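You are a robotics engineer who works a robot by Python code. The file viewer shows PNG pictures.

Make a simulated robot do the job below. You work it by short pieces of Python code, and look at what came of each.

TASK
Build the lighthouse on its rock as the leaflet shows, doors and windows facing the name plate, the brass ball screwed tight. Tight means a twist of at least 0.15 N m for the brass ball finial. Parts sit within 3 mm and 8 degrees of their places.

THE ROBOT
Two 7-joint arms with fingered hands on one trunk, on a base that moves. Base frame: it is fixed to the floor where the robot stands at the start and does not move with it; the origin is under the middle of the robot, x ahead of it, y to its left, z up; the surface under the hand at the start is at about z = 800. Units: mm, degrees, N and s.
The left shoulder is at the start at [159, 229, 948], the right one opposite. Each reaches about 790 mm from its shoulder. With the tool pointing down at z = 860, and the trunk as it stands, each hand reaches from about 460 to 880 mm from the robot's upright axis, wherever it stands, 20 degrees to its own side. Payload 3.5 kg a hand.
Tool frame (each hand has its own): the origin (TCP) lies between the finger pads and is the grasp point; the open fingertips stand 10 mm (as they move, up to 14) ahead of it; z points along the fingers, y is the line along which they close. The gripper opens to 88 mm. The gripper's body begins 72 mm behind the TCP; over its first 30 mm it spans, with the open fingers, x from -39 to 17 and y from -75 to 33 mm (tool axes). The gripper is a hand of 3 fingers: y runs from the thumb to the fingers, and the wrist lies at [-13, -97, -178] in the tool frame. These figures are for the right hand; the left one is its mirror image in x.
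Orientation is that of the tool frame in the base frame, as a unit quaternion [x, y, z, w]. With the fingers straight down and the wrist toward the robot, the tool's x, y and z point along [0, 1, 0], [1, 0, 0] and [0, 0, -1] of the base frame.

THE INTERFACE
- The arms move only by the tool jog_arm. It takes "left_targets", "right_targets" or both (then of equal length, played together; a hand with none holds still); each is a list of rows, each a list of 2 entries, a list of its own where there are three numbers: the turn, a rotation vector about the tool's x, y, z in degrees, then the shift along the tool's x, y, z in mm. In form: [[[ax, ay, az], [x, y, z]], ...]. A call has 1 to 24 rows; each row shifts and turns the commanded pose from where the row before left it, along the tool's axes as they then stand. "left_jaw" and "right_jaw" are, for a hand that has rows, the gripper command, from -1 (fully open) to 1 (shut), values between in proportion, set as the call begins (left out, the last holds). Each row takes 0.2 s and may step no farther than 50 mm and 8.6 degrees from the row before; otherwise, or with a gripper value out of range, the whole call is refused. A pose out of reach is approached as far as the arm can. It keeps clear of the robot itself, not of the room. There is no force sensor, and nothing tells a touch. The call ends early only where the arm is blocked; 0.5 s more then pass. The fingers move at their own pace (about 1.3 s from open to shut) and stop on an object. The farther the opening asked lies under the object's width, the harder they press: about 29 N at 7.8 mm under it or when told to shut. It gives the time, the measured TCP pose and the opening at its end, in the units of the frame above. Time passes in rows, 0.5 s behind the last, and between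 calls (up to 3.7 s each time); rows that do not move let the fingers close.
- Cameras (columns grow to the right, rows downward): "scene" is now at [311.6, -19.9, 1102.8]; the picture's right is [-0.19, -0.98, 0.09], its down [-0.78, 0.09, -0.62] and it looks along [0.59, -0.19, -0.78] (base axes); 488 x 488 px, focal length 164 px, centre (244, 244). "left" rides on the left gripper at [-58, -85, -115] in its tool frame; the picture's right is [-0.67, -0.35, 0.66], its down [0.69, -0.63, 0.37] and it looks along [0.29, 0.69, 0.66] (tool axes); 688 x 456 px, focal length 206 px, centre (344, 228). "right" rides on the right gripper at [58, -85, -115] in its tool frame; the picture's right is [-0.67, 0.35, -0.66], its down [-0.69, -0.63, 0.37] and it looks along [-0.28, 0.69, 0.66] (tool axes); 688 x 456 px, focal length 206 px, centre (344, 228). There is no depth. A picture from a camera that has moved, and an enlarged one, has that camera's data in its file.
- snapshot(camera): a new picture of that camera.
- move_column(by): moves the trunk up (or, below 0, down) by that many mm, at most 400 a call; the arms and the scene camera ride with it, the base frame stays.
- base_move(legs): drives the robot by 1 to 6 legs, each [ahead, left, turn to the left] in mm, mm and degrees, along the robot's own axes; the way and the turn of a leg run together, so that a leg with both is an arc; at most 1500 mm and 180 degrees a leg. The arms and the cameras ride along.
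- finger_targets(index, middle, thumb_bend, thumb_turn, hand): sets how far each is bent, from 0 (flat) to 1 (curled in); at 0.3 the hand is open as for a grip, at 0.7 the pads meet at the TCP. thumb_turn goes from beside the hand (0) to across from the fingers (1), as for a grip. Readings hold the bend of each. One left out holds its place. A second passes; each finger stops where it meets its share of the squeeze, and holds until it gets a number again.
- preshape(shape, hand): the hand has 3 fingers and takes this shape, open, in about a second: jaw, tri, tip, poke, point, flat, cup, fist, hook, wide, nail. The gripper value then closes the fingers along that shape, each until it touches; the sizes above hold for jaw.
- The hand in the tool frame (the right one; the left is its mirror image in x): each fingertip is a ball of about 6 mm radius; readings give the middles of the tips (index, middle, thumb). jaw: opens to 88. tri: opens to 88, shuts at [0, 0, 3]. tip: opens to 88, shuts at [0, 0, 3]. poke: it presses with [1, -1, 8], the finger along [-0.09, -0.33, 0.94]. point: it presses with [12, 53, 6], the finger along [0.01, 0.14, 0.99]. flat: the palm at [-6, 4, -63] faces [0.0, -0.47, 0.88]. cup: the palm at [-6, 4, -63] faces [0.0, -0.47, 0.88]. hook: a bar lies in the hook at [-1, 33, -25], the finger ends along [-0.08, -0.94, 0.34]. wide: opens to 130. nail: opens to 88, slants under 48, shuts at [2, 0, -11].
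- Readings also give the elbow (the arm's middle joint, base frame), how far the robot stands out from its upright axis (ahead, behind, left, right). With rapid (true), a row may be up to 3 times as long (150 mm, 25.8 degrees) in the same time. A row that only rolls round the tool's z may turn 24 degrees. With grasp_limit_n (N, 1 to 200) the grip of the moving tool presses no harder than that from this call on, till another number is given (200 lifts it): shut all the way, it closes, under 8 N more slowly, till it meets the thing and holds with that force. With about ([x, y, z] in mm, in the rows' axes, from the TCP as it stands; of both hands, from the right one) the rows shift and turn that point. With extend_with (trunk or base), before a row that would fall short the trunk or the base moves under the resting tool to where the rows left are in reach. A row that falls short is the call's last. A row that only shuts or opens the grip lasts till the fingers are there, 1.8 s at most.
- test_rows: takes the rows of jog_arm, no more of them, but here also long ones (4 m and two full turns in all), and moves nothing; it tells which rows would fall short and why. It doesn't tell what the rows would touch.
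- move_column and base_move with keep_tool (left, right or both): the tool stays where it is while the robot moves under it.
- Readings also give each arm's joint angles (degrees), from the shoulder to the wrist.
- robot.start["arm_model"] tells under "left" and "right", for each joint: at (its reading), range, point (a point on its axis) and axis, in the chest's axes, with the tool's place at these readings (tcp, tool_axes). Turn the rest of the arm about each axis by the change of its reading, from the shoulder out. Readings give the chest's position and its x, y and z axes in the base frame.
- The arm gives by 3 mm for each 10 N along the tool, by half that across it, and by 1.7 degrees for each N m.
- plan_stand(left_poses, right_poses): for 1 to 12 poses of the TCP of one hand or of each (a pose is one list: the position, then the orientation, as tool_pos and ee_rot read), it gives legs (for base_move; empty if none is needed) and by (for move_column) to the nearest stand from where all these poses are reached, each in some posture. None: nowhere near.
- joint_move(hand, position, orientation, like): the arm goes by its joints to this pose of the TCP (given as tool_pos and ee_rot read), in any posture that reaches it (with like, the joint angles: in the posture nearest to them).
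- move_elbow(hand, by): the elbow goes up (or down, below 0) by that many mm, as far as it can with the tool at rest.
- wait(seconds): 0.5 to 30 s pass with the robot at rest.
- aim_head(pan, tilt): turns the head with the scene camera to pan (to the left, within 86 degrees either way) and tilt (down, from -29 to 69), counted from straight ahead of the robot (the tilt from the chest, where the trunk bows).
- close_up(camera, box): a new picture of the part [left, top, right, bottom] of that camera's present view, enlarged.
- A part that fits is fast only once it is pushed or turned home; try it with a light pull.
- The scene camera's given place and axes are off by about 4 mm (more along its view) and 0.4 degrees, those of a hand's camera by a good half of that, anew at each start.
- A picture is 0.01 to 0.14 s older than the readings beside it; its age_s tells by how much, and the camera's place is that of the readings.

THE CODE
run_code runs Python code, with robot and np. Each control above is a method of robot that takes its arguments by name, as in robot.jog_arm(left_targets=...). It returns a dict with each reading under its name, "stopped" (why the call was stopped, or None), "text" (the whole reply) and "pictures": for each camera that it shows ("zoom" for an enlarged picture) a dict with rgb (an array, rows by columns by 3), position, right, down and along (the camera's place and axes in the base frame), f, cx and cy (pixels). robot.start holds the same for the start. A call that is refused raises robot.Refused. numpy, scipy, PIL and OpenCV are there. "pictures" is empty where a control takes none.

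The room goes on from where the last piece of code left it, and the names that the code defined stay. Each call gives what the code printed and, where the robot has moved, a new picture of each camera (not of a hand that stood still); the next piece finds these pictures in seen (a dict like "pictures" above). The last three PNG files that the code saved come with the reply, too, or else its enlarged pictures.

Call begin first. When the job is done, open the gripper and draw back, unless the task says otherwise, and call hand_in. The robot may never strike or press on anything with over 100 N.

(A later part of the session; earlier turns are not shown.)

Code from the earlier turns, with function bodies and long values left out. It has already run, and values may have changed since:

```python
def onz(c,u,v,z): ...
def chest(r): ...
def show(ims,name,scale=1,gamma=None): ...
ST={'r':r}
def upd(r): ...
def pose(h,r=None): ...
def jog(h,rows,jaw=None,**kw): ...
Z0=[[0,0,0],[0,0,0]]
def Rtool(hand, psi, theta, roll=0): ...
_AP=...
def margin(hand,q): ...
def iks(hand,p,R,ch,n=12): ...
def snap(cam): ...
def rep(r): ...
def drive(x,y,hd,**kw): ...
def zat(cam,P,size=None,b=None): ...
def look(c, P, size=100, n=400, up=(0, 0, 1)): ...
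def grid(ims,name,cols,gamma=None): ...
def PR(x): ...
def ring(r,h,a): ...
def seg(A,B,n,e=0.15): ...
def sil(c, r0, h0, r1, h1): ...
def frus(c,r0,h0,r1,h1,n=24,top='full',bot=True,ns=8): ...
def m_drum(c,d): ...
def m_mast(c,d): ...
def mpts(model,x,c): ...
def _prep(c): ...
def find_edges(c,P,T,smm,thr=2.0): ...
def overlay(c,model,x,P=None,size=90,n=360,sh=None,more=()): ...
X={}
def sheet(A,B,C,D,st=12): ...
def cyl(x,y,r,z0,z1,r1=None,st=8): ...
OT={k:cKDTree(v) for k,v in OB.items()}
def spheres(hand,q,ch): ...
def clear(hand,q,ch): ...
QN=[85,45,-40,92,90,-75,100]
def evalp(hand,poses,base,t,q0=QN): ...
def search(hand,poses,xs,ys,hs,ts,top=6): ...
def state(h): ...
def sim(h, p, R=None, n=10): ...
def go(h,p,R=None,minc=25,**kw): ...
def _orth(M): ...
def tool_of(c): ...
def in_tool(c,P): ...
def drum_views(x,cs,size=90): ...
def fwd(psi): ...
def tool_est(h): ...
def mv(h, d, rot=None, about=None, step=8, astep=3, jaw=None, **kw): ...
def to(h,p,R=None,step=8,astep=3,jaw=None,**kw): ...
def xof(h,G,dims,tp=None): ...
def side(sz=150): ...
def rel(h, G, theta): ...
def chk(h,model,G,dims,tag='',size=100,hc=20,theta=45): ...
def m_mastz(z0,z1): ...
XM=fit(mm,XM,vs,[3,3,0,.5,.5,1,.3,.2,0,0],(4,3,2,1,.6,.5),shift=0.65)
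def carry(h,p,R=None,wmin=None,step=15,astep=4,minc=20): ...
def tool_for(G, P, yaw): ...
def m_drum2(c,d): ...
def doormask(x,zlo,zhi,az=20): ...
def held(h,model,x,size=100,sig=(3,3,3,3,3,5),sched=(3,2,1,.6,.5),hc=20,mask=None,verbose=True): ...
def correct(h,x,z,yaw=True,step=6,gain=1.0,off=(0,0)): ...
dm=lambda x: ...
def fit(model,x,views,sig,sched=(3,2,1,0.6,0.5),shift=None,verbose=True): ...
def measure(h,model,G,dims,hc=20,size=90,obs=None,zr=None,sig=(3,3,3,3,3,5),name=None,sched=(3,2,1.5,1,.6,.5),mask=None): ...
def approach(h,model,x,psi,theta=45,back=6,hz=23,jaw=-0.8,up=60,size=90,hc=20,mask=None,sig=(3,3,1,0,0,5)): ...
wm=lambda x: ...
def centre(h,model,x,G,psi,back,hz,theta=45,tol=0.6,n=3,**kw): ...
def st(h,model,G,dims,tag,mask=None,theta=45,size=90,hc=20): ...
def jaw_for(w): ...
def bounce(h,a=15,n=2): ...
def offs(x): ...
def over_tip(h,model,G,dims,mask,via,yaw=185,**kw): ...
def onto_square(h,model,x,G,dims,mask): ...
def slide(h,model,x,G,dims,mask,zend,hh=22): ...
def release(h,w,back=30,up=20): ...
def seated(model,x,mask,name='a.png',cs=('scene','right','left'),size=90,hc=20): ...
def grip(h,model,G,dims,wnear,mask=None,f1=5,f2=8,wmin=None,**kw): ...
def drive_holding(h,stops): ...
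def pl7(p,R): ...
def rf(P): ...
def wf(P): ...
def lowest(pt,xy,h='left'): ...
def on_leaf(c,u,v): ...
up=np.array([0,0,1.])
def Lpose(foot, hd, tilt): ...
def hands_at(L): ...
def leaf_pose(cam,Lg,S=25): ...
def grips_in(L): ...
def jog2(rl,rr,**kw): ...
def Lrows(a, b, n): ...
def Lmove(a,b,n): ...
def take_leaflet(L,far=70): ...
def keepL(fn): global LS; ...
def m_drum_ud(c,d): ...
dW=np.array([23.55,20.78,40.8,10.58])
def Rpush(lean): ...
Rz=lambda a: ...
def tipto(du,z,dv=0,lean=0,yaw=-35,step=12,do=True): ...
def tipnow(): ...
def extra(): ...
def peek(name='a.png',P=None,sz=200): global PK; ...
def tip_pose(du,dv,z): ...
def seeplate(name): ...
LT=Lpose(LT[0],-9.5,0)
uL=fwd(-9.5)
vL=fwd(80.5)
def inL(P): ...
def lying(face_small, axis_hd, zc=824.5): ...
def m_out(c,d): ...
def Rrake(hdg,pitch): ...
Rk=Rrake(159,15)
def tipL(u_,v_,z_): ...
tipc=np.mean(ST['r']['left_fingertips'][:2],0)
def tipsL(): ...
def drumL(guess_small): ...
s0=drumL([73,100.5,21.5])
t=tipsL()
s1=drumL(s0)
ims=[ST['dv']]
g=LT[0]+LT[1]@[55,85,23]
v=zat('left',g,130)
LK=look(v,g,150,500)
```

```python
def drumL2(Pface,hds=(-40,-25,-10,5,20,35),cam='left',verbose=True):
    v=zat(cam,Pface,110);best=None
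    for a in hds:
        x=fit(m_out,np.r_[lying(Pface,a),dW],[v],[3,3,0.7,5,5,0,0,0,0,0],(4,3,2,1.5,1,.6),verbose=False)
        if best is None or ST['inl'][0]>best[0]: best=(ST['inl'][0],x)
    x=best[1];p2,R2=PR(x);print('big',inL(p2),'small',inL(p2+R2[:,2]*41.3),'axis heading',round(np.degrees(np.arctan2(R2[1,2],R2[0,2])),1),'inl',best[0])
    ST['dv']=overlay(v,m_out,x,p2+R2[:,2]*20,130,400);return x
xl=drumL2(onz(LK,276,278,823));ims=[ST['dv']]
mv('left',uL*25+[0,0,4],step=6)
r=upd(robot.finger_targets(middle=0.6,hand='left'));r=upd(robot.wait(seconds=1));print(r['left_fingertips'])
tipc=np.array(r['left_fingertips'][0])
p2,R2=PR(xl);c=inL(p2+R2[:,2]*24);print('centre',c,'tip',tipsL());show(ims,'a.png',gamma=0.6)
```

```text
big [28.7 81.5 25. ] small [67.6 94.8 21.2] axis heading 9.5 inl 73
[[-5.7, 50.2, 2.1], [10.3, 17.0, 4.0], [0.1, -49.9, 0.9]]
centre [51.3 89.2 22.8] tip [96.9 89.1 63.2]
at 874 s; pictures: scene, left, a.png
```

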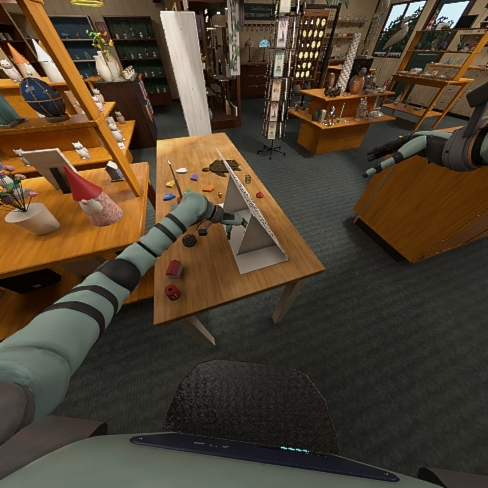

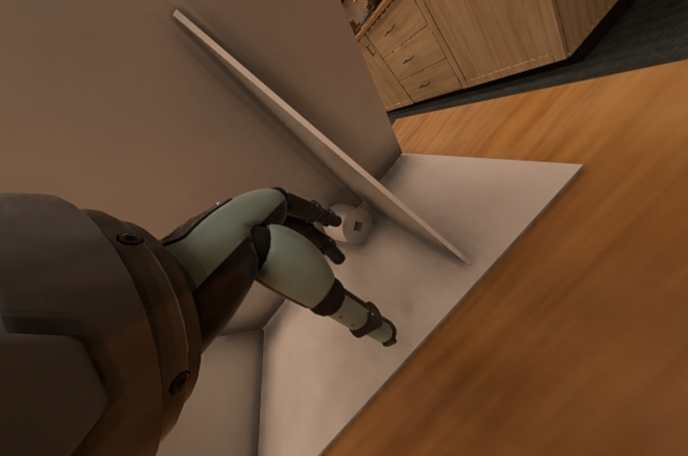

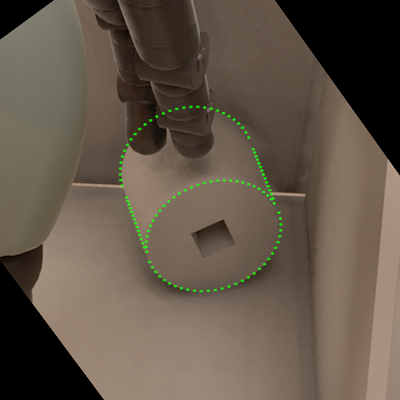

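```python
import inspect,time
a=snap('left');b=snap('scene');c=snap('right')
show([a],'a.png',1.5);show([b],'b.png',1.5);show([c],'c.png',1.5)
```

```text
at 874 s; pictures: a.png, b.png, c.png
```

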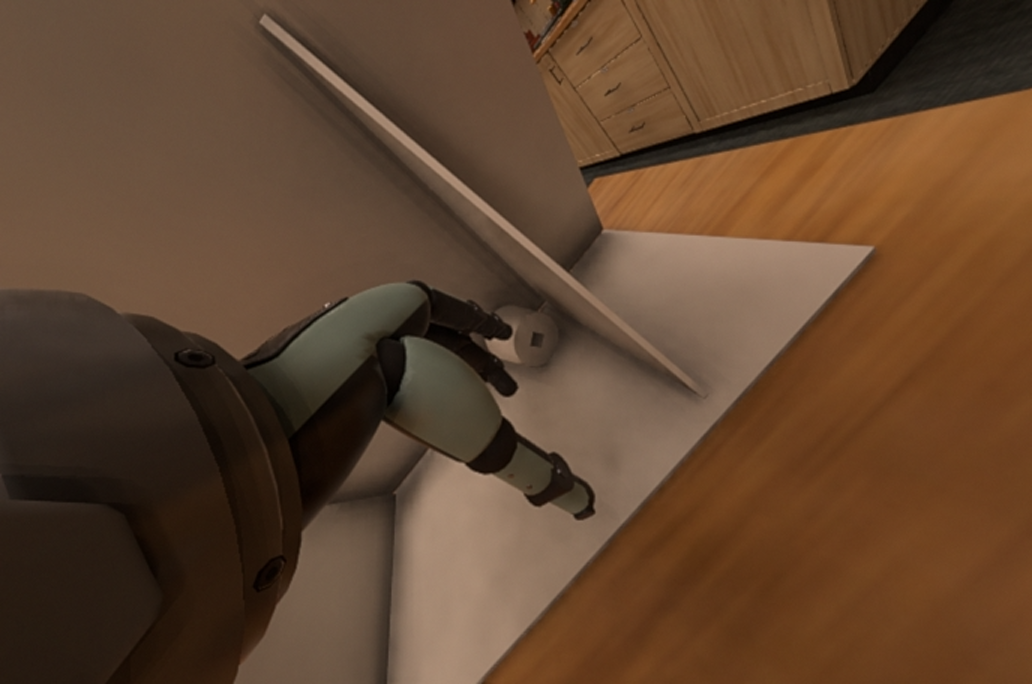

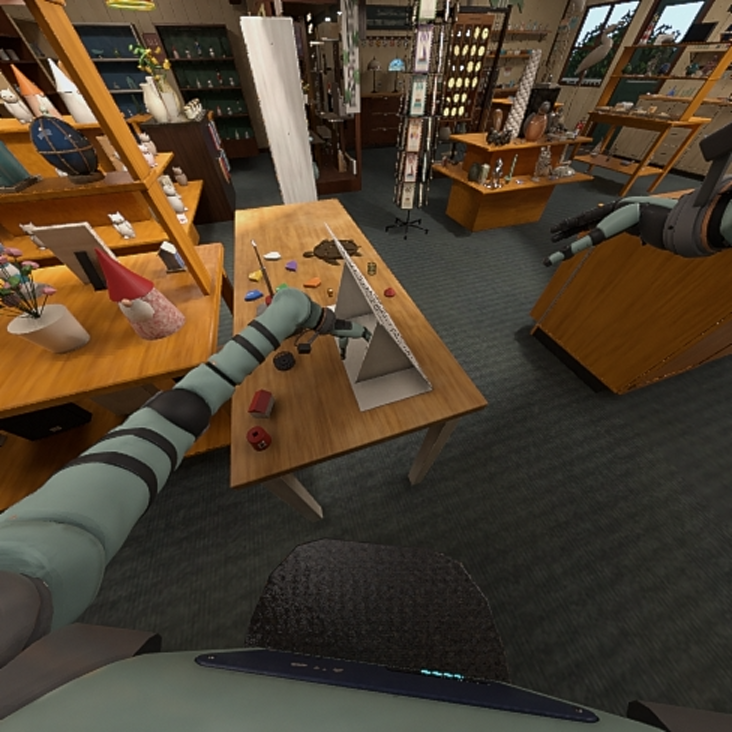

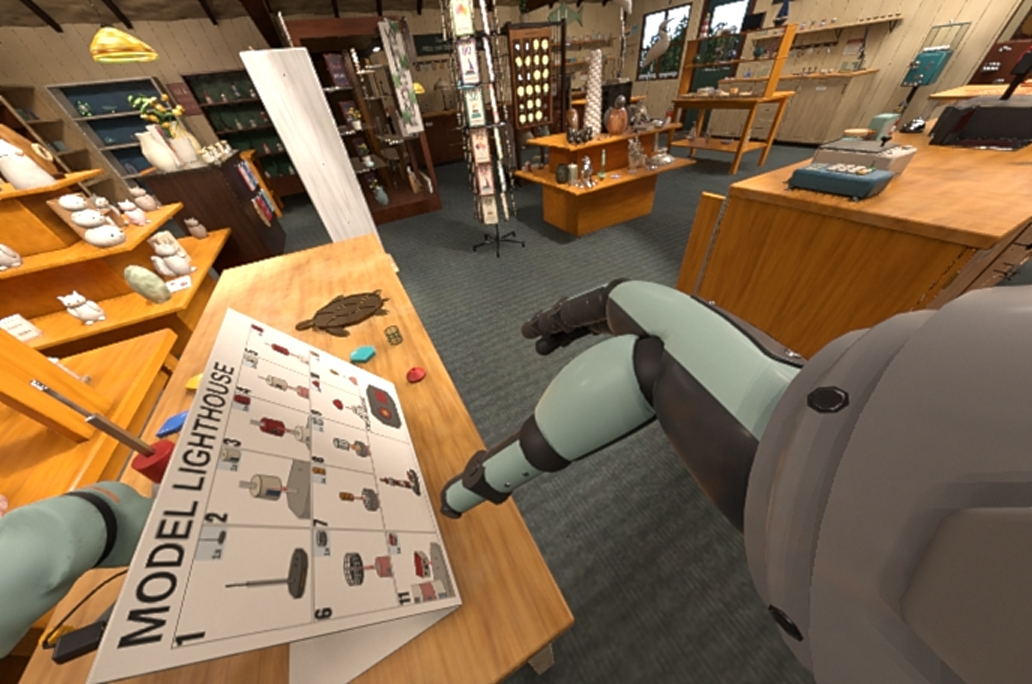

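```python
r=upd(robot.finger_targets(middle=0.9,hand='left'))
print({k:v for k,v in r.items() if 'left' in k and ('tip' in k or 'bend' in k or 'finger' in k)})
print(tipsL())
to('left',tipL(80,108,60),Rk,step=5);print(tipsL())
to('left',tipL(62,112,52),Rk,step=4);print(tipsL())
a=zat('left',LT[0]+LT[1]@[60,95,30],200)
show([a],'a.png',1.0,0.7)
```

```text
{'left_bend': [0.3, 0.84, 0.33, 0.97], 'left_fingertips': [[-5.7, 50.2, 2.1], [8.2, -13.7, -21.1], [0.1, -49.9, 0.9]]}
[96.9 89.1 63.2]
left at [529.9 207.7 848.3] err [-0.3 -0.5 -1. ] [-0.2  0.3 -0.1] w 85.5 q [56.6, 29.3, -32.8, 72.6, 107.1, -74.3, -30.4] (23, 'leaflet')
[ 79.8 107.6  59.2]
left at [514.  216.5 840.9] err [ 0.9  1.3 -0.4] [-0.1  0.1 -0.2] w 85.5 q [57.5, 26.6, -33.7, 70.2, 105.2, -72.8, -31.0] (9, 'leaflet')
[ 62.7 113.6  51.6]
at 878 s; pictures: scene, left, a.png
```

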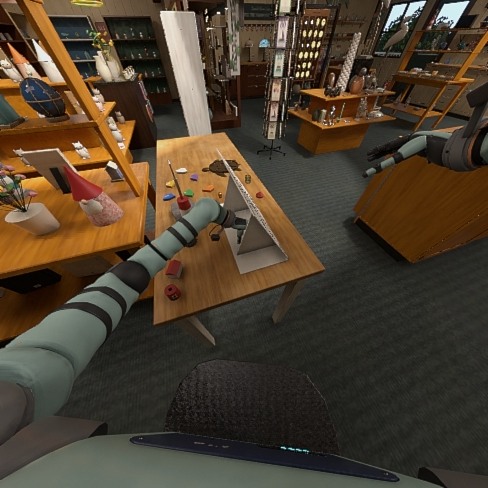

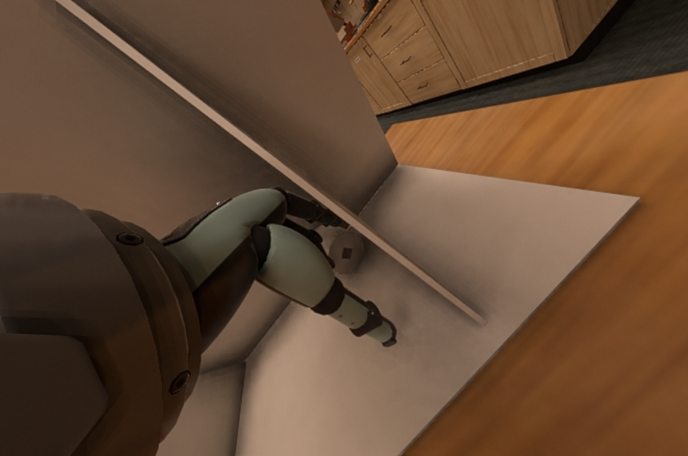

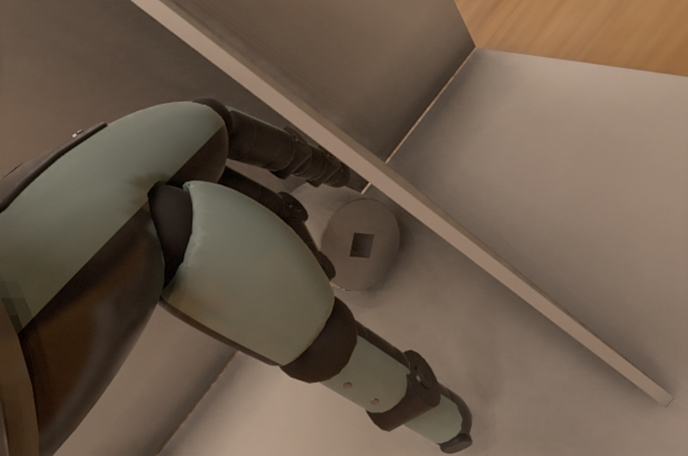

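```python
to('left',tipL(54,112,44),Rk,step=3);print(tipsL())
to('left',tipL(54,106,37),Rk,step=2);print(tipsL())
to('left',tipL(62,84,36),Rk,step=2);print(tipsL())
a=zat('left',LT[0]+LT[1]@[70,65,30],200)
show([a],'a.png',1.0,0.7)
```

```text
left at [505.1 216.9 834.4] err [-0.1  0.4  1.1] [ 0.2 -0.2 -0.2] w 85.5 q [58.5, 24.7, -33.8, 66.6, 105.3, -72.6, -32.7] (8, 'leaflet')
[ 53.8 112.6  45. ]
left at [503.1 208.7 826.8] err [-1.2 -1.9  0.5] [ 0.1 -0.1  0.1] w 85.5 q [58.8, 23.8, -33.5, 63.8, 105.3, -72.2, -35.0] (12, 'leaflet')
[ 53.1 103.8  37.4]
left at [509.  189.9 825.1] err [ 0.5  2.4 -0.2] [-0.2  0.1 -0. ] w 85.5 q [60.0, 23.8, -31.9, 59.0, 107.4, -73.8, -39.0] (33, 'leaflet')
[62.1 86.5 35.8]
at 883 s; pictures: scene, left, a.png
```

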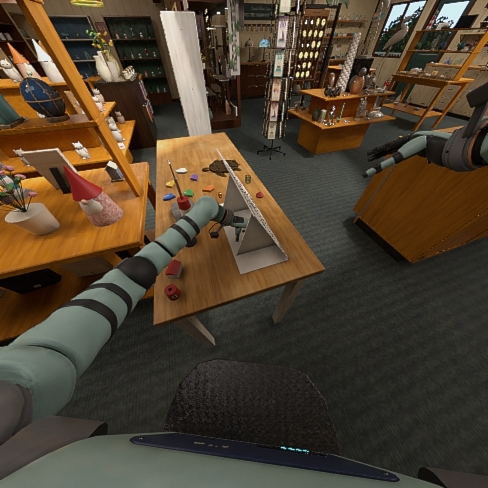

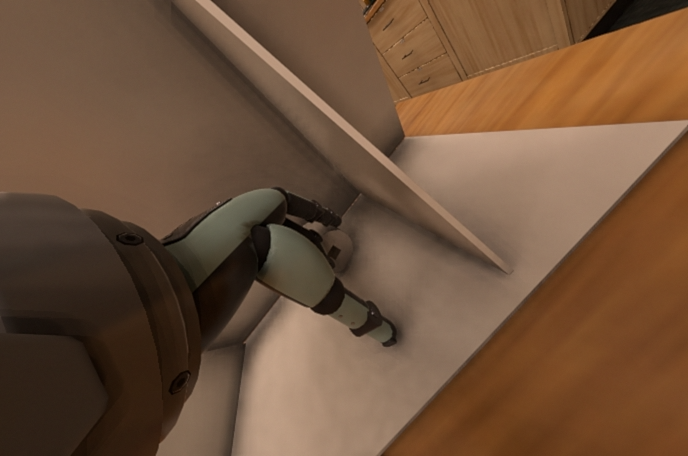

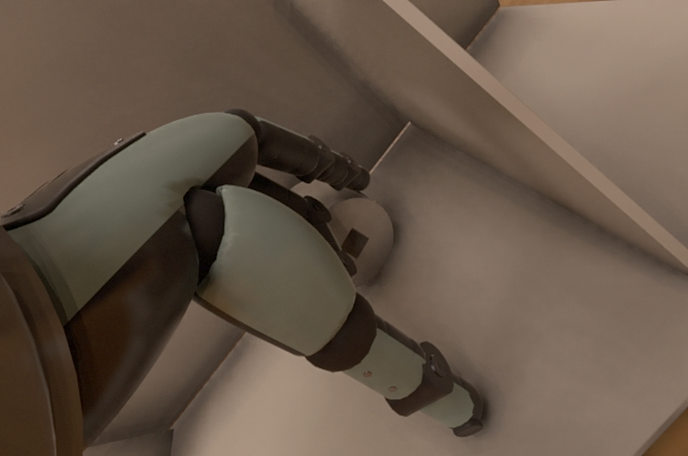

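```python
xl=drumL2(LT[0]+LT[1]@[74,70,21],hds=(0,10,20,30));show([ST['dv']],'a.png',1.5,0.7)
print(QN)
```

```text
big [39.7 39.6 23.8] small [68.5 68.9 19.6] axis heading 36.0 inl 27
[85, 45, -40, 92, 90, -75, 100]
at 883 s; pictures: a.png
```

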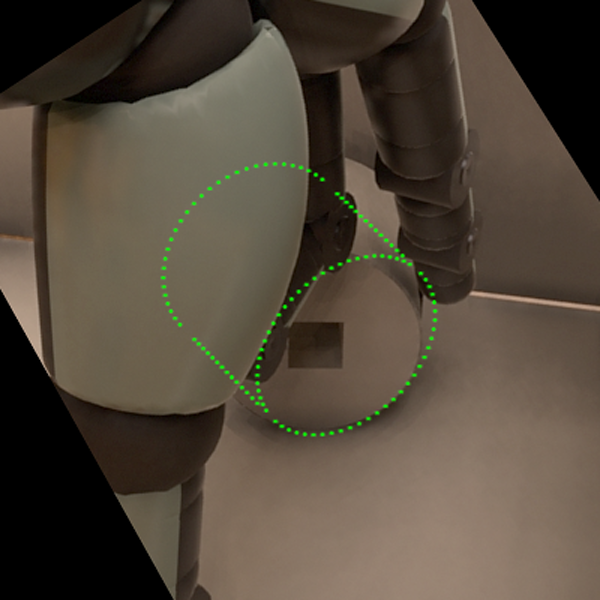

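```python
ch=chest(ST['r']); print(_AP['left'][3].tolist()); print(OT.keys())
def fmap(h,P,ths,psis,ch):
    for th in ths:
        row=[]
        for ps in psis:
            o=iks(h,np.array(P,float),Rtool(h,ps,th),ch,n=4)
            row.append(f'{ps}:{int(margin(h,o[0]))}/{clear(h,o[0],ch)[0]}' if o else f'{ps}:-')
        print(th,' '.join(row))
t0=time.time()
fmap('left',[680,230,825],[25,45,70,90,115,135],range(0,360,30),ch);print(time.time()-t0)
```

```text
[[-66.0, 170.0], [-23.0, 147.0], [-147.0, 147.0], [2.0, 144.0], [-164.0, 164.0], [-164.0, 164.0], [-172.0, 172.0]]
dict_keys(['leaflet', 'table', 'shelftable', 'gnome', 'upright'])
25 0:- 30:- 60:- 90:46/8 120:43/7 150:39/8 180:24/7 210:21/7 240:24/8 270:18/7 300:- 330:-
45 0:- 30:- 60:20/37 90:56/36 120:40/37 150:30/37 180:19/36 210:21/37 240:29/37 270:2/19 300:21/-29 330:2/-49
70 0:45/38 30:58/63 60:65/63 90:51/63 120:35/63 150:23/63 180:22/53 210:22/58 240:23/19 270:32/-6 300:32/-28 330:37/-2
90 0:59/72 30:61/72 60:48/72 90:35/73 120:26/72 150:24/66 180:18/62 210:26/16 240:25/-5 270:33/-5 300:39/8 330:47/39
115 0:26/68 30:44/68 60:30/68 90:22/68 120:22/68 150:21/58 180:21/18 210:26/-22 240:- 270:33/11 300:32/55 330:58/68
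135 0:57/30 30:38/30 60:23/30 90:18/30 120:26/31 150:19/30 180:7/-12 210:18/-44 240:7/-13 270:- 300:24/30 330:56/30
10.952741384506226
at 883 s; pictures: none, as the robot has not moved
```

```python
def tp(a):
    a=np.radians(a);c=np.array([357-325*np.cos(a),193.6-325*np.sin(a)]);return c+22*np.array([-np.sin(a),np.cos(a)])+2*np.array([np.cos(a),np.sin(a)])
ims=[]
for a in (26,30,34,38):
    u,v=tp(a);to('left',tipL(u,v,36),Rk,step=2.5);print(tipsL())
    ims.append(look(zat('left',LT[0]+LT[1]@[u+15,v-15,25],150),LT[0]+LT[1]@[u+15,v-15,25],150,300))
to('left',tipL(u-2,v+8,45),Rk,step=4)
to('left',tipL(u+5,v+10,75),Rk,step=8)
to('left',tipL(u+50,v+10,85),Rk,step=12)
show(ims,'a.png',1.0,0.7)
```

```text
left at [500.5 174.3 824.8] err [-1.1 -1.9 -0.5] [-0.2 -0.   0.1] w 85.5 q [63.3, 21.6, -30.8, 51.0, 109.0, -75.0, -43.3] (41, 'leaflet')
[56.2 69.6 35.4]
left at [508.6 155.2 825.3] err [1.4 0.8 0.1] [-0.2  0.1  0. ] w 85.7 q [65.5, 21.3, -29.1, 44.7, 111.3, -77.4, -47.2] (49, 'leaflet')
[67.5 52.2 36. ]
left at [513.7 132.7 824.7] err [-0.8 -0.3 -0.6] [0.4 0.  0.1] w 85.7 q [70.4, 19.4, -26.4, 31.4, 114.2, -80.5, -54.5] (58, 'leaflet')
[76.2 30.6 35.6]
left at [524.3 111.9 825.5] err [ 1.1 -0.2  0.2] [-0.2 -0.2  0.1] w 85.7 q [77.2, 14.2, 1.9, 13.6, 92.5, -87.1, -63.7] (62, 'table')
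[90. 12. 36.]
left at [520.7 121.4 834.1] err [-1.8  1.1 -0.2] [ 0.1  0.1 -0. ] w 85.7 q [70.5, 13.7, 1.0, 29.6, 92.5, -91.5, -52.9] (60, 'leaflet')
left at [530.7 121.1 865.3] err [ 0.9 -0.1  1. ] [ 0.1  0.1 -0. ] w 85.7 q [67.5, 15.2, 0.8, 41.2, 94.7, -97.8, -42.8] (52, 'leaflet')
left at [572.4 114.4 873.8] err [-1.7  0.7 -0.5] [0.1 0.1 0.1] w 85.7 q [61.9, 19.0, 1.9, 51.6, 99.8, -104.9, -36.6] (85, 'leaflet')
at 897 s; pictures: scene, left, a.png
```

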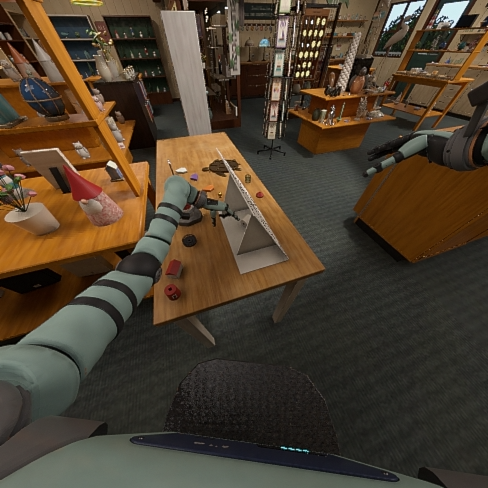

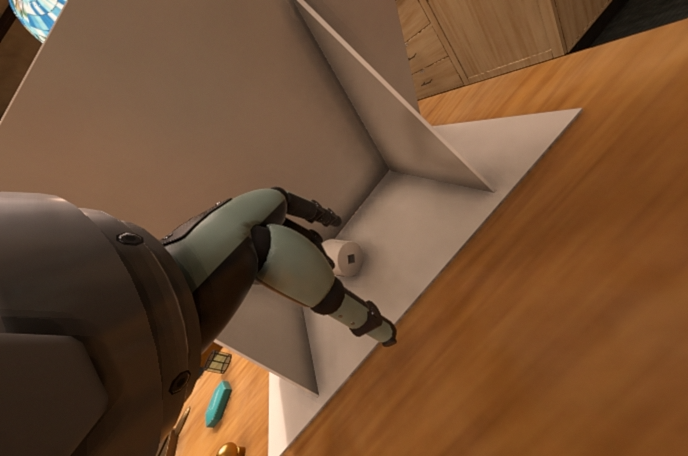

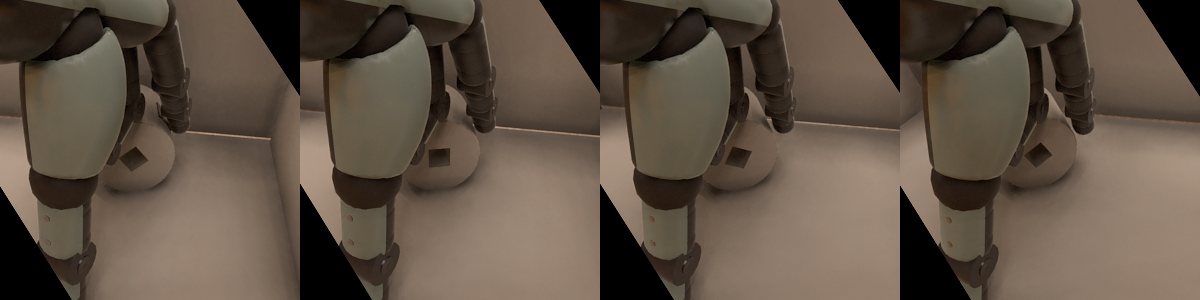

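```python
from scipy.spatial import cKDTree
pts=[[XM[0],XM[1],z] for z in range(827,1076,6)]+[[XM[0]+29*np.cos(a),XM[1]+29*np.sin(a),z] for z in range(827,912,8) for a in np.radians(range(0,360,30))]
OT['mast']=cKDTree(np.array(pts));print(state('left'),ST['r']['column'] if 'column' in ST['r'] else [k for k in ST['r']])
v=zat('left',LT[0]+LT[1]@[110,0,21],130);ST['v1']=v
vv=look(v,LT[0]+LT[1]@[105,-5,21],130,500)
show([vv],'a.png',1,0.7)
print(inL(onz(snap('left'),351,258,821.5)))
```

```text
(65, 'mast') ['stopped', 'text', 'time', 'left_tool_pos', 'left_ee_rot', 'left_gripper_width', 'left_shape', 'left_bend', 'left_fingertips', 'left_joint angles', 'left_elbow', 'right_tool_pos', 'right_ee_rot', 'right_gripper_width', 'right_shape', 'right_bend', 'right_fingertips', 'right_joint angles', 'right_elbow', "left joints allow a turn about the tool's z of", 'trunk travel left (down, up)', 'robot x, y, heading', 'stands out', 'chest position', 'chest axes', 'head pan, tilt', 'pictures']
[102.7  -9.3  21.3]
at 897 s; pictures: a.png
```

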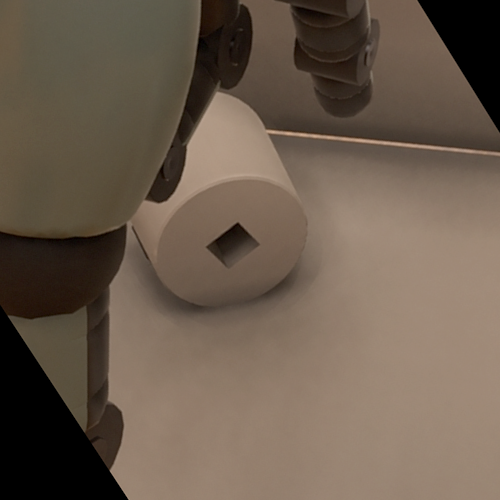

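```python
xl=drumL2(LT[0]+LT[1]@[102.7,-9.3,21.5],hds=(0,10,20,30));show([ST['dv']],'a.png',1.5,0.7)
p2,R2=PR(xl);cL=p2+R2[:,2]*22;hd=np.degrees(np.arctan2(R2[1,2],R2[0,2]));print(cL,hd)
print(ST['r']['trunk travel left (down, up)'],ST['r']['chest position'])
for t in (208,160,120,80):
    Ps=[(cL+fwd(hd)*100+[0,0,60],Rtool('left',hd,135)),(cL,Rtool('left',hd,135)),([640,130,900],Rtool('left',60,100)),([660,180,860],Rtool('left',120,60)),([660,180,823],Rtool('left',150,45))]
    o=evalp('left',Ps,(803,720.7,-122),t,q0=ST['r']['left_joint angles'])
    print(t,[(a[0].astype(int).tolist(),a[1],a[2]) for a in o])
```

```text
big [ 68.4 -30.6  24. ] small [103.7  -9.5  20.5] axis heading 21.3 inl 72
[472.6 104.3 822.4] 21.340570242911426
[-208.0, 246.0] [790.3, 702.9, 1129.3]
208 [([53, 22, -6, 68, 110, -102, -89], 46, (83, 'table')), ([79, 10, 8, 8, 89, -85, -128], -99, (32, 'table')), ([88, 21, 6, 4, 87, -114, -60], -99, (19, 'mast')), ([78, 23, 10, 4, 91, -106, -8], -99, (21, 'mast')), ([67, 23, 14, 4, 100, -89, -7], -99, (-23, 'table'))]
160 [([57, 29, -10, 79, 116, -102, -79], 48, (44, 'table')), ([74, 13, 0, 35, 97, -96, -106], 33, (27, 'table')), ([63, 47, -24, 85, 117, -101, -21], 46, (103, 'leaflet')), ([46, 55, -23, 102, 104, -75, 40], 41, (89, 'table')), ([29, 51, -18, 112, 72, -56, 70], 31, (35, 'table'))]
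120 [([63, 36, -11, 86, 120, -101, -71], 43, (20, 'table')), ([74, 18, -7, 53, 105, -99, -91], 42, (27, 'table')), ([71, 55, -27, 91, 124, -100, -16], 39, (103, 'leaflet')), ([53, 65, -25, 109, 109, -72, 45], 35, (89, 'table')), ([35, 63, -20, 120, 74, -54, 82], 23, (35, 'table'))]
80 [([70, 42, -12, 93, 125, -101, -63], 38, (2, 'table')), ([77, 25, -11, 65, 111, -100, -79], 49, (-13, 'table')), ([81, 62, -29, 95, 131, -100, -11], 32, (103, 'leaflet')), ([61, 74, -25, 114, 116, -70, 50], 29, (89, 'table')), ([42, 75, -19, 128, 77, -52, 91], 16, (35, 'table'))]
at 897 s; pictures: a.png
```

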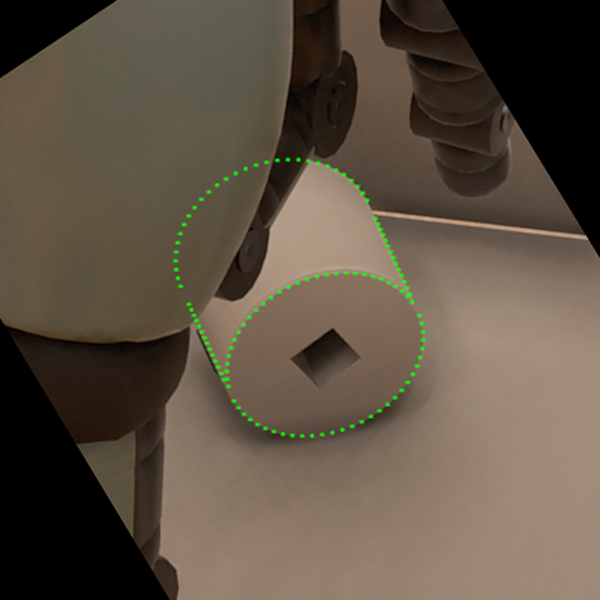

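```python
Ps=[(cL+fwd(hd)*100+[0,0,60],Rtool('left',hd,135)),(cL,Rtool('left',hd,135)),([620,130,880],Rtool('left',50,120)),([660,170,880],Rtool('left',90,80)),([660,170,860],Rtool('left',140,55)),([660,170,823],Rtool('left',170,45))]
print(ST['r']['stands out'])
for b in [(803,720.7,-122),(770,670,-122),(740,670,-115),(700,680,-105),(661.7,676.7,-97),(700,650,-110)]:
  for t in (208,180):
    o=evalp('left',Ps,b,t,q0=ST['r']['left_joint angles'])
    print(b,t,[(int(a[0][3]),a[1],a[2][0],int(a[3][2])) for a in o])
```

```text
[678.0, 245.0, 340.0, 578.0]
(803, 720.7, -122) 208 [(68, 46, 83, 947), (8, -99, 32, 1053), (4, -99, 21, 1100), (4, -99, 20, 1100), (4, -99, 11, 1061), (4, -99, -36, 1010)]
(803, 720.7, -122) 180 [(74, 49, 60, 924), (10, 9, 27, 1030), (4, -99, 8, 1087), (4, -99, 7, 1086), (4, -99, -4, 1049), (4, -99, -29, 1000)]
(770, 670, -122) 208 [(88, 52, 61, 922), (51, 36, 27, 951), (102, 41, 104, 940), (105, 39, 124, 992), (115, 28, 84, 957), (121, 22, 35, 860)]
(770, 670, -122) 180 [(93, 49, 46, 903), (60, 40, 27, 918), (107, 37, 104, 933), (109, 35, 124, 989), (120, 23, 84, 961), (127, 16, 35, 840)]
(740, 670, -115) 208 [(83, 49, 66, 929), (44, 32, 27, 966), (98, 45, 99, 942), (101, 43, 124, 992), (112, 32, 84, 958), (119, 25, 35, 868)]
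(740, 670, -115) 180 [(89, 47, 49, 909), (55, 36, 27, 929), (103, 41, 98, 934), (105, 39, 124, 987), (117, 27, 84, 960), (124, 19, 35, 851)]
(700, 680, -105) 208 [(72, 42, 82, 946), (10, 9, 28, 1045), (4, -99, 9, 1097), (4, -99, 9, 1097), (4, -99, 11, 1057), (4, -99, -37, 1004)]
(700, 680, -105) 180 [(78, 43, 60, 925), (37, 27, 27, 967), (94, 50, 84, 935), (95, 47, 124, 983), (108, 36, 84, 951), (117, 26, 35, 868)]
(661.7, 676.7, -97) 208 [(66, 38, 87, 959), (6, -99, 31, 1058), (4, -99, 27, 1098), (4, -99, 27, 1099), (4, -99, 30, 1060), (4, -99, -33, 1010)]
(661.7, 676.7, -97) 180 [(72, 40, 71, 935), (22, 20, 27, 1002), (88, 52, 78, 937), (90, 45, 124, 983), (102, 41, 84, 944), (113, 30, 35, 877)]
(700, 650, -110) 208 [(88, 47, 64, 927), (53, 33, 27, 949), (102, 41, 104, 948), (104, 39, 124, 999), (114, 29, 84, 969), (121, 22, 35, 878)]
(700, 650, -110) 180 [(93, 44, 47, 908), (63, 37, 27, 918), (107, 37, 103, 939), (108, 35, 124, 994), (119, 24, 84, 970), (127, 16, 35, 861)]
at 897 s; pictures: none, as the robot has not moved
```

```python
upd(robot.preshape(shape='jaw',hand='left'))
Rg=Rtool('left',hd,135)
go('left',cL+fwd(hd)*100+[0,0,65],Rg,jaw=-0.8,step=15,astep=5)
r=upd(robot.base_move(legs=[[60,0,0]],keep_tool='left'));print(r['stopped'],r['robot x, y, heading'],pose('left')[0],r['left_joint angles'],state('left'),r['left_elbow'])
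v=zat('left',cL,130)
xl=fit(m_out,xl,[v],[3,3,0.7,5,5,0,0,0,0,0],(3,2,1.5,1,.6));show([overlay(v,m_out,xl,cL,150,500)],'a.png',1,0.7)
```

```text
left at [568.7 140.2 889.1] err [ 3.  -0.5  1.7] rot err [-0.4 -0.2 -0.3] w 81.4 q [53.1, 16.6, 3.3, 70.0, 105.8, -113.1, -85.6] elbow [880.5, 313.8, 940.2]
   clearance (73, 'table')
None [770.9, 672.8, -122.3] [568.7 139.7 887.2] [42.5, 17.7, 1.2, 89.4, 109.2, -115.2, -75.5] (37, 'table') [888.4, 288.6, 901.7]
[453.19, 96.16, 825.37, -35.69, 87.92, 0.0, 23.55, 20.78, 40.8, 10.58] sd [0.29, 0.07, 0.17, 0.22, 0.2] inl [76] of 118 rms 0.09
at 904 s; pictures: scene, right, left, a.png
```

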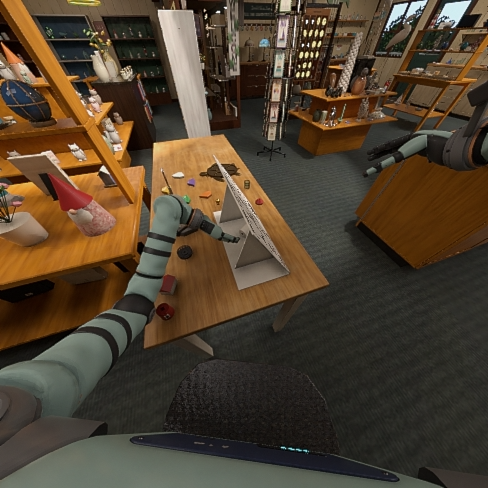

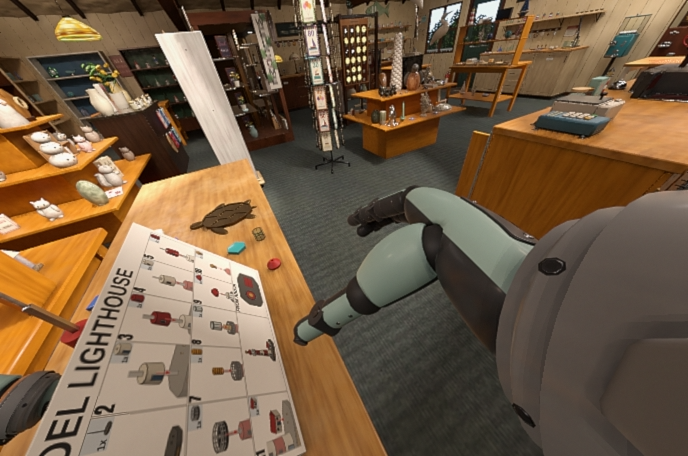

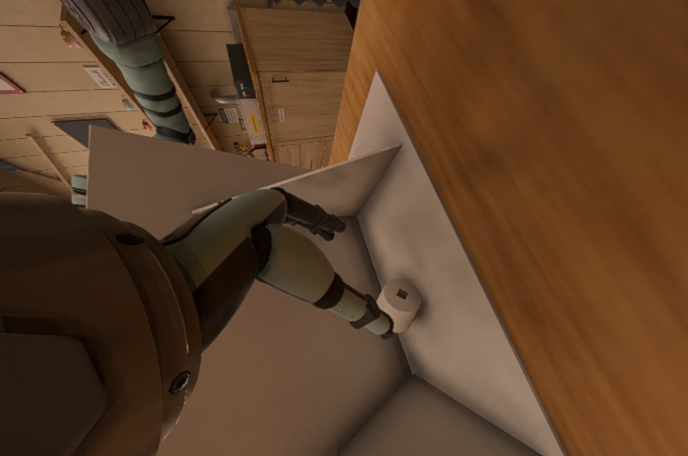

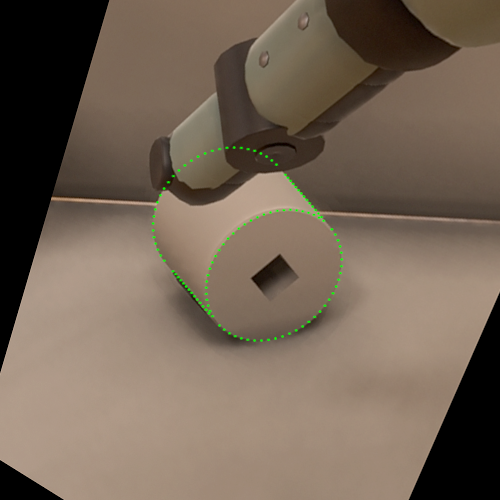

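```python
def cyl(x,y,r,h): return [[x+rr*np.cos(a),y+rr*np.sin(a),z] for z in (800+h/2,800+h) for rr in (r,r/2) for a in np.radians(range(0,360,30))]
PARTS={'rsmall':cyl(836.8,283.3,20,42),'cottage':cyl(806,193,31,45),'gallery':cyl(729.5,83.6,28,18),'lens':cyl(826,69,10,33),'roof':cyl(307.5,-63.6,21,22),'glass':cyl(296.7,-218.8,16,36),'ball':cyl(497.8,-151.5,11,31)}
for k,p in PARTS.items(): OT[k]=cKDTree(np.array(p))
print(state('left'))
r=upd(robot.move_elbow(hand='left',by=90));print(r['left_elbow'],r['left_joint angles'],state('left'))
v=zat('scene',[836.8,283.3,820],90);x=fit(m_drum2,X['rsmall'],[v],[3,3,0,0,0,5,0,0,0,0]);print(X['rsmall'])
show([overlay(v,m_drum2,X['rsmall'],size=120,n=400),look(zat('scene',[806,193,820],120),[806,193,820],120,400)],'a.png',1,0.8)
```

```text
(5, 'rsmall')
[973.2, 212.8, 991.3] [50.8, 47.0, -34.4, 90.1, 122.5, -72.9, -91.4] (81, 'gallery')
[836.16, 283.6, 802.6, 0.0, 0.0, 99.16, 20.64, 17.8, 41.35, 10.4] sd [0.03, 0.04, 1.22] inl [113] of 120 rms 0.09
[836.8 283.4 802.6   0.    0.  100.   20.6  17.8  41.4  10.4]
at 905 s; pictures: scene, a.png
```

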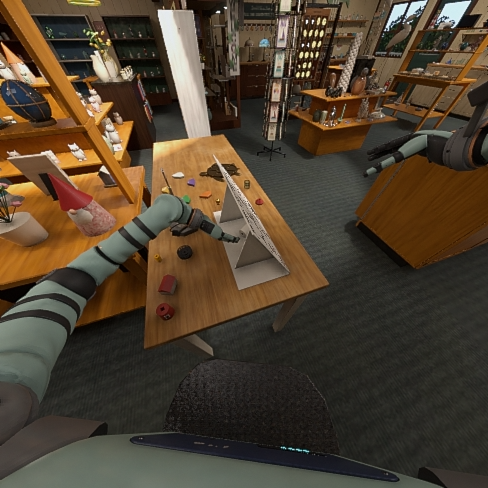

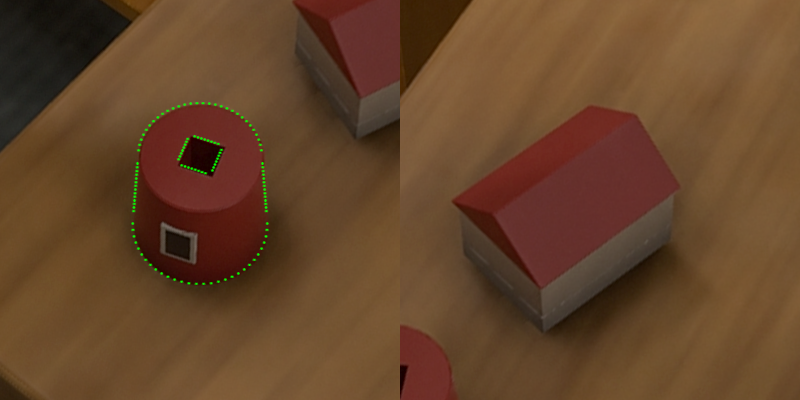

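```python
def gpose(xl):
    p2,R2=PR(xl);a=R2[:,2];hd=np.degrees(np.arctan2(a[1],a[0]));return p2+a*23-up*2,hd
def relL(x):
    p2,R2=PR(x);a=R2[:,2];p,R=tool_of(ST['lv']);d=p-p2;f=-up+a*a[2];f/=np.linalg.norm(f)
    return np.array([d@a,d@f,d@np.cross(a,f)]),np.degrees(np.arcsin(R[:,1]@a))
def refit(x):
    v=zat('left',PR(x)[0]+PR(x)[1][:,2]*20,110);ST['lv']=v
    x=fit(m_out,x,[v],[3,3,0.7,4,4,0,0,0,0,0],(3,2,1.5,1,.6));print('TCP along, below, side; skew',relL(x));return x
g,hd=gpose(xl);Rg=Rtool('left',hd,135);print(g,hd)
go('left',g-Rg[:,2]*45,Rg,step=12);xl=refit(xl);g,hd=gpose(xl);Rg=Rtool('left',hd,135)
i1=overlay(ST['lv'],m_out,xl,g,170,450)
to('left',g,Rg,step=6);xl=refit(xl)
show([i1,overlay(ST['lv'],m_out,xl,g,170,450)],'a.png',1,0.7)
```

```text
[474.4 104.8 821.4] 22.095843935255523
left at [503.2 115.7 854.1] err [-0.7 -1.   0.9] rot err [-0.   0.3 -0.3] w 81.3 q [57.7, 33.9, -36.3, 69.3, 120.2, -73.3, -100.1] elbow [896.9, 221.6, 982.4]
   clearance (51, 'leaflet')
[452.85, 97.79, 825.18, -35.88, 87.36, 0.0, 23.55, 20.78, 40.8, 10.58] sd [0.22, 0.09, 0.13, 0.23, 0.16] inl [75] of 118 rms 0.10
TCP along, below, side; skew (array([ 49.5, -30.5,  -0.4]), np.float64(0.4217328664651906))
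left at [475.1 106.4 821.5] err [ 1.1 -0.1  0.1] [-0.1 -0.4 -0. ] w 81.3 q [60.8, 26.6, -36.2, 55.5, 119.2, -73.2, -107.6] (30, 'table')
[454.07, 97.68, 824.69, -34.79, 86.84, 0.0, 23.55, 20.78, 40.8, 10.58] sd [0.23, 0.12, 0.14, 0.26, 0.21] inl [55] of 118 rms 0.09
TCP along, below, side; skew (array([23.4,  2.7,  0.8]), np.float64(-0.4422727360456061))
at 909 s; pictures: scene, left, a.png
```

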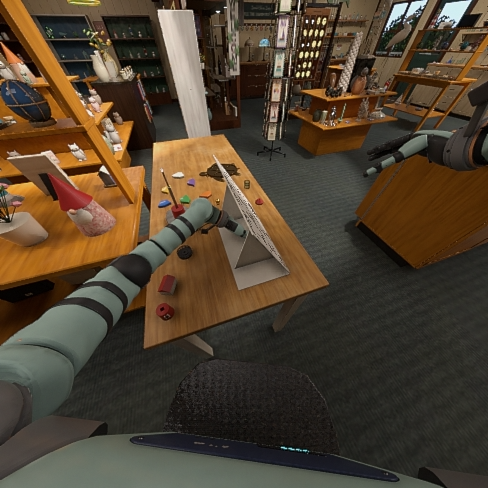

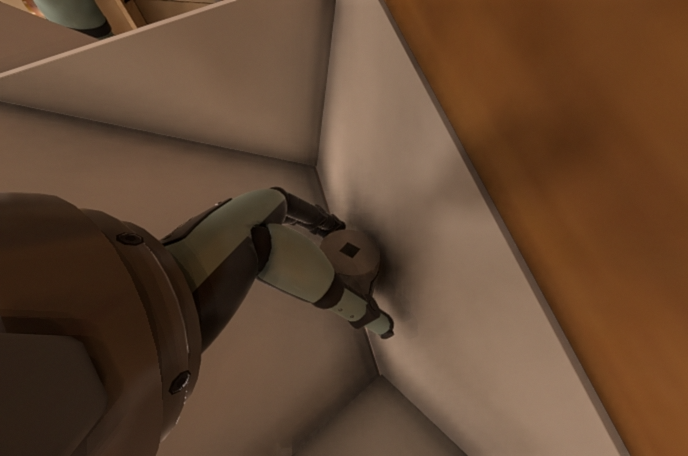

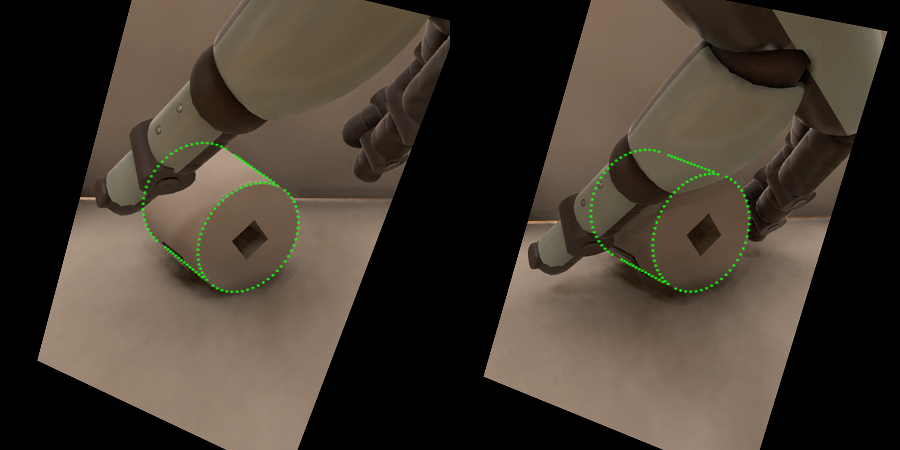

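```python
h='left'
jog(h,[Z0],jaw=jaw_for(54),grasp_limit_n=5)
jog(h,[Z0],jaw=1,grasp_limit_n=5);jog(h,[Z0]*2);print(ST['r']['left_gripper_width'],ST['r']['left_fingertips'])
xl=refit(xl);i1=overlay(ST['lv'],m_out,xl,g,150,450)
if ST['r']['left_gripper_width']>34:
    jog(h,[Z0]*3,jaw=1,grasp_limit_n=8)
    mv(h,[0,0,8],step=3);print(ST['r']['left_gripper_width']);xl[2]+=8;xl=refit(xl)
show([i1,overlay(ST['lv'],m_out,xl,g,150,450)],'a.png',1,0.7)
```

```text
38.1 [[-4.8, 22.0, 3.0], [8.6, 25.1, 2.9], [-0.6, -27.2, 2.8]]
[454.3, 97.04, 824.99, -35.54, 85.28, 0.0, 23.55, 20.78, 40.8, 10.58] sd [0.21, 0.11, 0.13, 0.24, 0.22] inl [59] of 118 rms 0.08
TCP along, below, side; skew (array([23.5,  3.5,  0.9]), np.float64(0.3114796870567921))
36.8
[455.37, 96.21, 833.24, -37.89, 83.05, 0.0, 23.55, 20.78, 40.8, 10.58] sd [0.25, 0.13, 0.15, 0.27, 0.28] inl [56] of 118 rms 0.12
TCP along, below, side; skew (array([22.8,  4. ,  1.6]), np.float64(2.263564759654201))
at 914 s; pictures: scene, left, a.png
```

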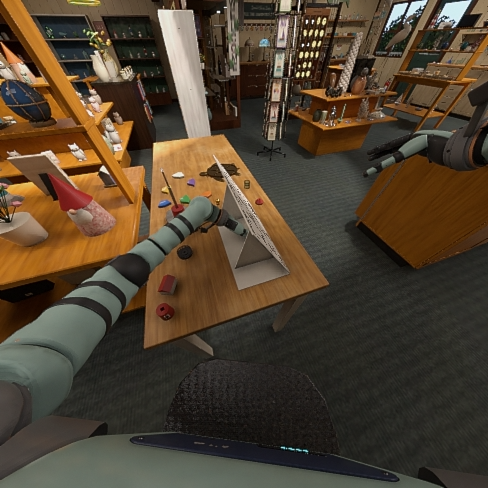

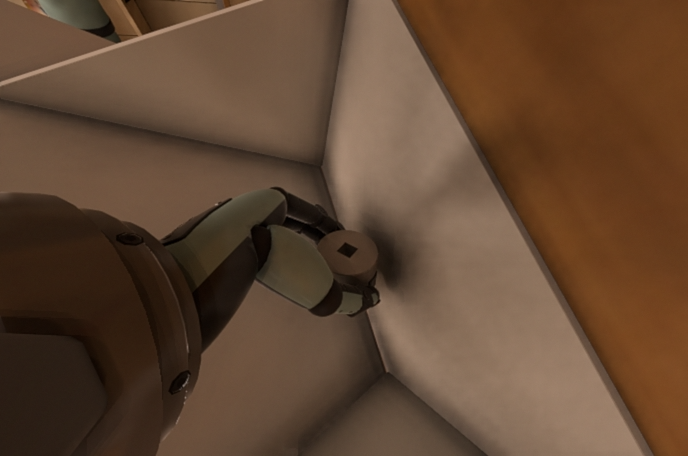

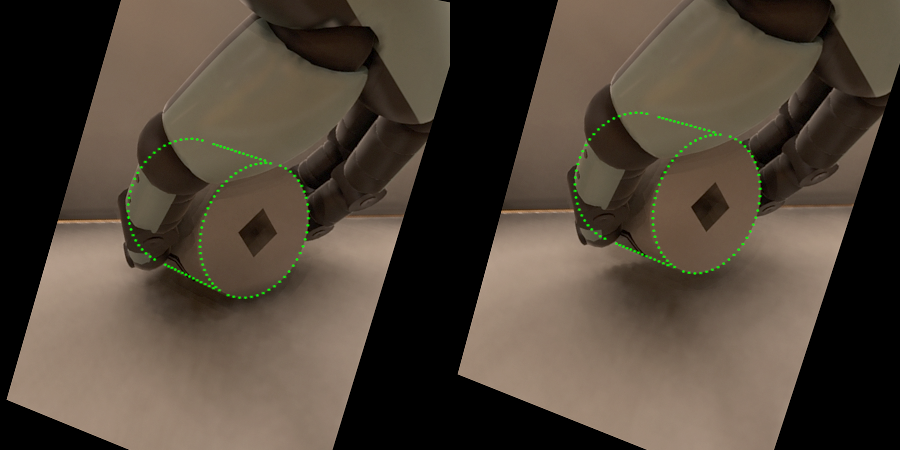

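```python
p,R=tool_of(ST['lv']);pp,RR=PR(xl);G=(R.T@(pp-p),R.T@RR)
carry('left',[615,160,838],None,step=15)
carry('left',[660,185,850],Rtool('left',70,100),step=15,astep=6)
print(ST['r']['left_elbow'])
carry('left',[660,185,850],Rtool('left',125,60),step=15,astep=6)
print(ST['r']['left_elbow'])
carry('left',[660,190,845],Rtool('left',160,45),step=15,astep=6)
print(ST['r']['left_elbow'])
G=st('left',m_out,G,dW,'upright')
show([overlay(ST['gv'][0],m_out,ST['gv'][1],size=130,n=450)],'a.png',1,0.7)
```

```text
left at [615.7 161.9 837.5] err [ 0.7  1.9 -0.5]  w 36.2 q [38.7, 50.5, -32.2, 97.6, 119.5, -68.0, -96.5] (20, 'cottage')
Traceback (most recent call last):
  File "code120", line 3, in <module>
    carry('left',[660,185,850],Rtool('left',70,100),step=15,astep=6)
    ~~~~~^^^^^^^^^^^^^^^^^^^^^^^^^^^^^^^^^^^^^^^^^^^^^^^^^^^^^^^^^^^
  File "code45", line 4, in carry
    if s[0][0]<minc or not ok_rows(t): raise RuntimeError(f'not moved: {s} {t["text"][:400]}')
                                       ^^^^^^^^^^^^^^^^^^^^^^^^^^^^^^^^^^^^^^^^^^^^^^^^^^^^^^^
RuntimeError: not moved: ((17, 'cottage'), 31, [48, 62, -45, 112, 96, -63, -12]) every row is in reach
left fingertips at the last pose, as now bent (base frame): [[640.0, 195.0, 846.0], [632.0, 183.0, 849.0], [684.0, 174.0, 847.0]]
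at 917 s; pictures: scene, left
```

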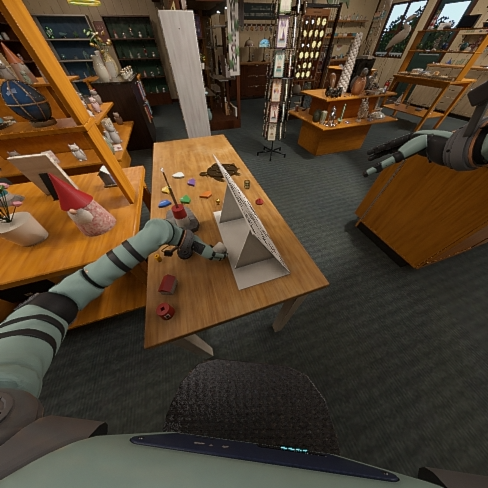

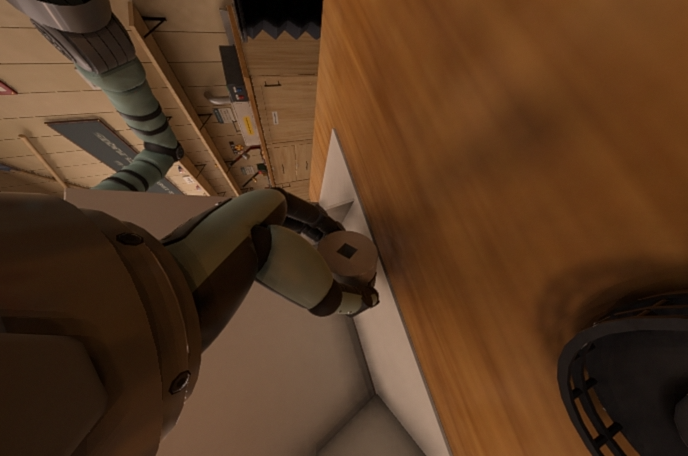

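```python
carry('left',[625,175,860],Rtool('left',60,105),step=15,astep=6,minc=15)
print(ST['r']['left_elbow'])
carry('left',[640,185,855],Rtool('left',120,62),step=15,astep=6)
print(ST['r']['left_elbow'])
carry('left',[650,190,845],Rtool('left',160,45),step=15,astep=6)
print(ST['r']['left_elbow'])
G=st('left',m_out,G,dW,'upright')
show([overlay(ST['gv'][0],m_out,ST['gv'][1],size=130,n=450)],'a.png',1,0.7)
```

```text
left at [624.8 173.9 860.1] err [-0.2 -1.1  0.1] [-0.1  0.   0.1] w 36.2 q [53.0, 58.1, -46.2, 107.5, 100.0, -65.4, -24.8] (88, 'cottage')
[1010.7, 208.4, 1030.5]
left at [640.4 185.1 855.8] err [0.4 0.1 0.8] [0.4 0.2 0.2] w 36.2 q [45.7, 64.3, -45.6, 109.8, 93.6, -50.4, 40.0] (79, 'cottage')
[1049.8, 221.8, 1029.7]
left at [649.4 191.1 844.8] err [-0.6  1.1 -0.2] [0.  0.2 0.1] w 36.1 q [19.4, 53.5, -28.3, 124.3, 43.9, -53.2, 99.2] (29, 'cottage')
[1091.4, 300.9, 940.2]
upright t 923.8 w 36.1 rel [-4.5 -1.6 24.1] z 820.9 tilt [1.7 0.6] yaw 135.8 inl [65] [[-4.8, 22.0, 3.0], [8.6, 25.1, 2.9], [0.7, -26.0, 2.8]]
at 924 s; pictures: scene, left, a.png
```

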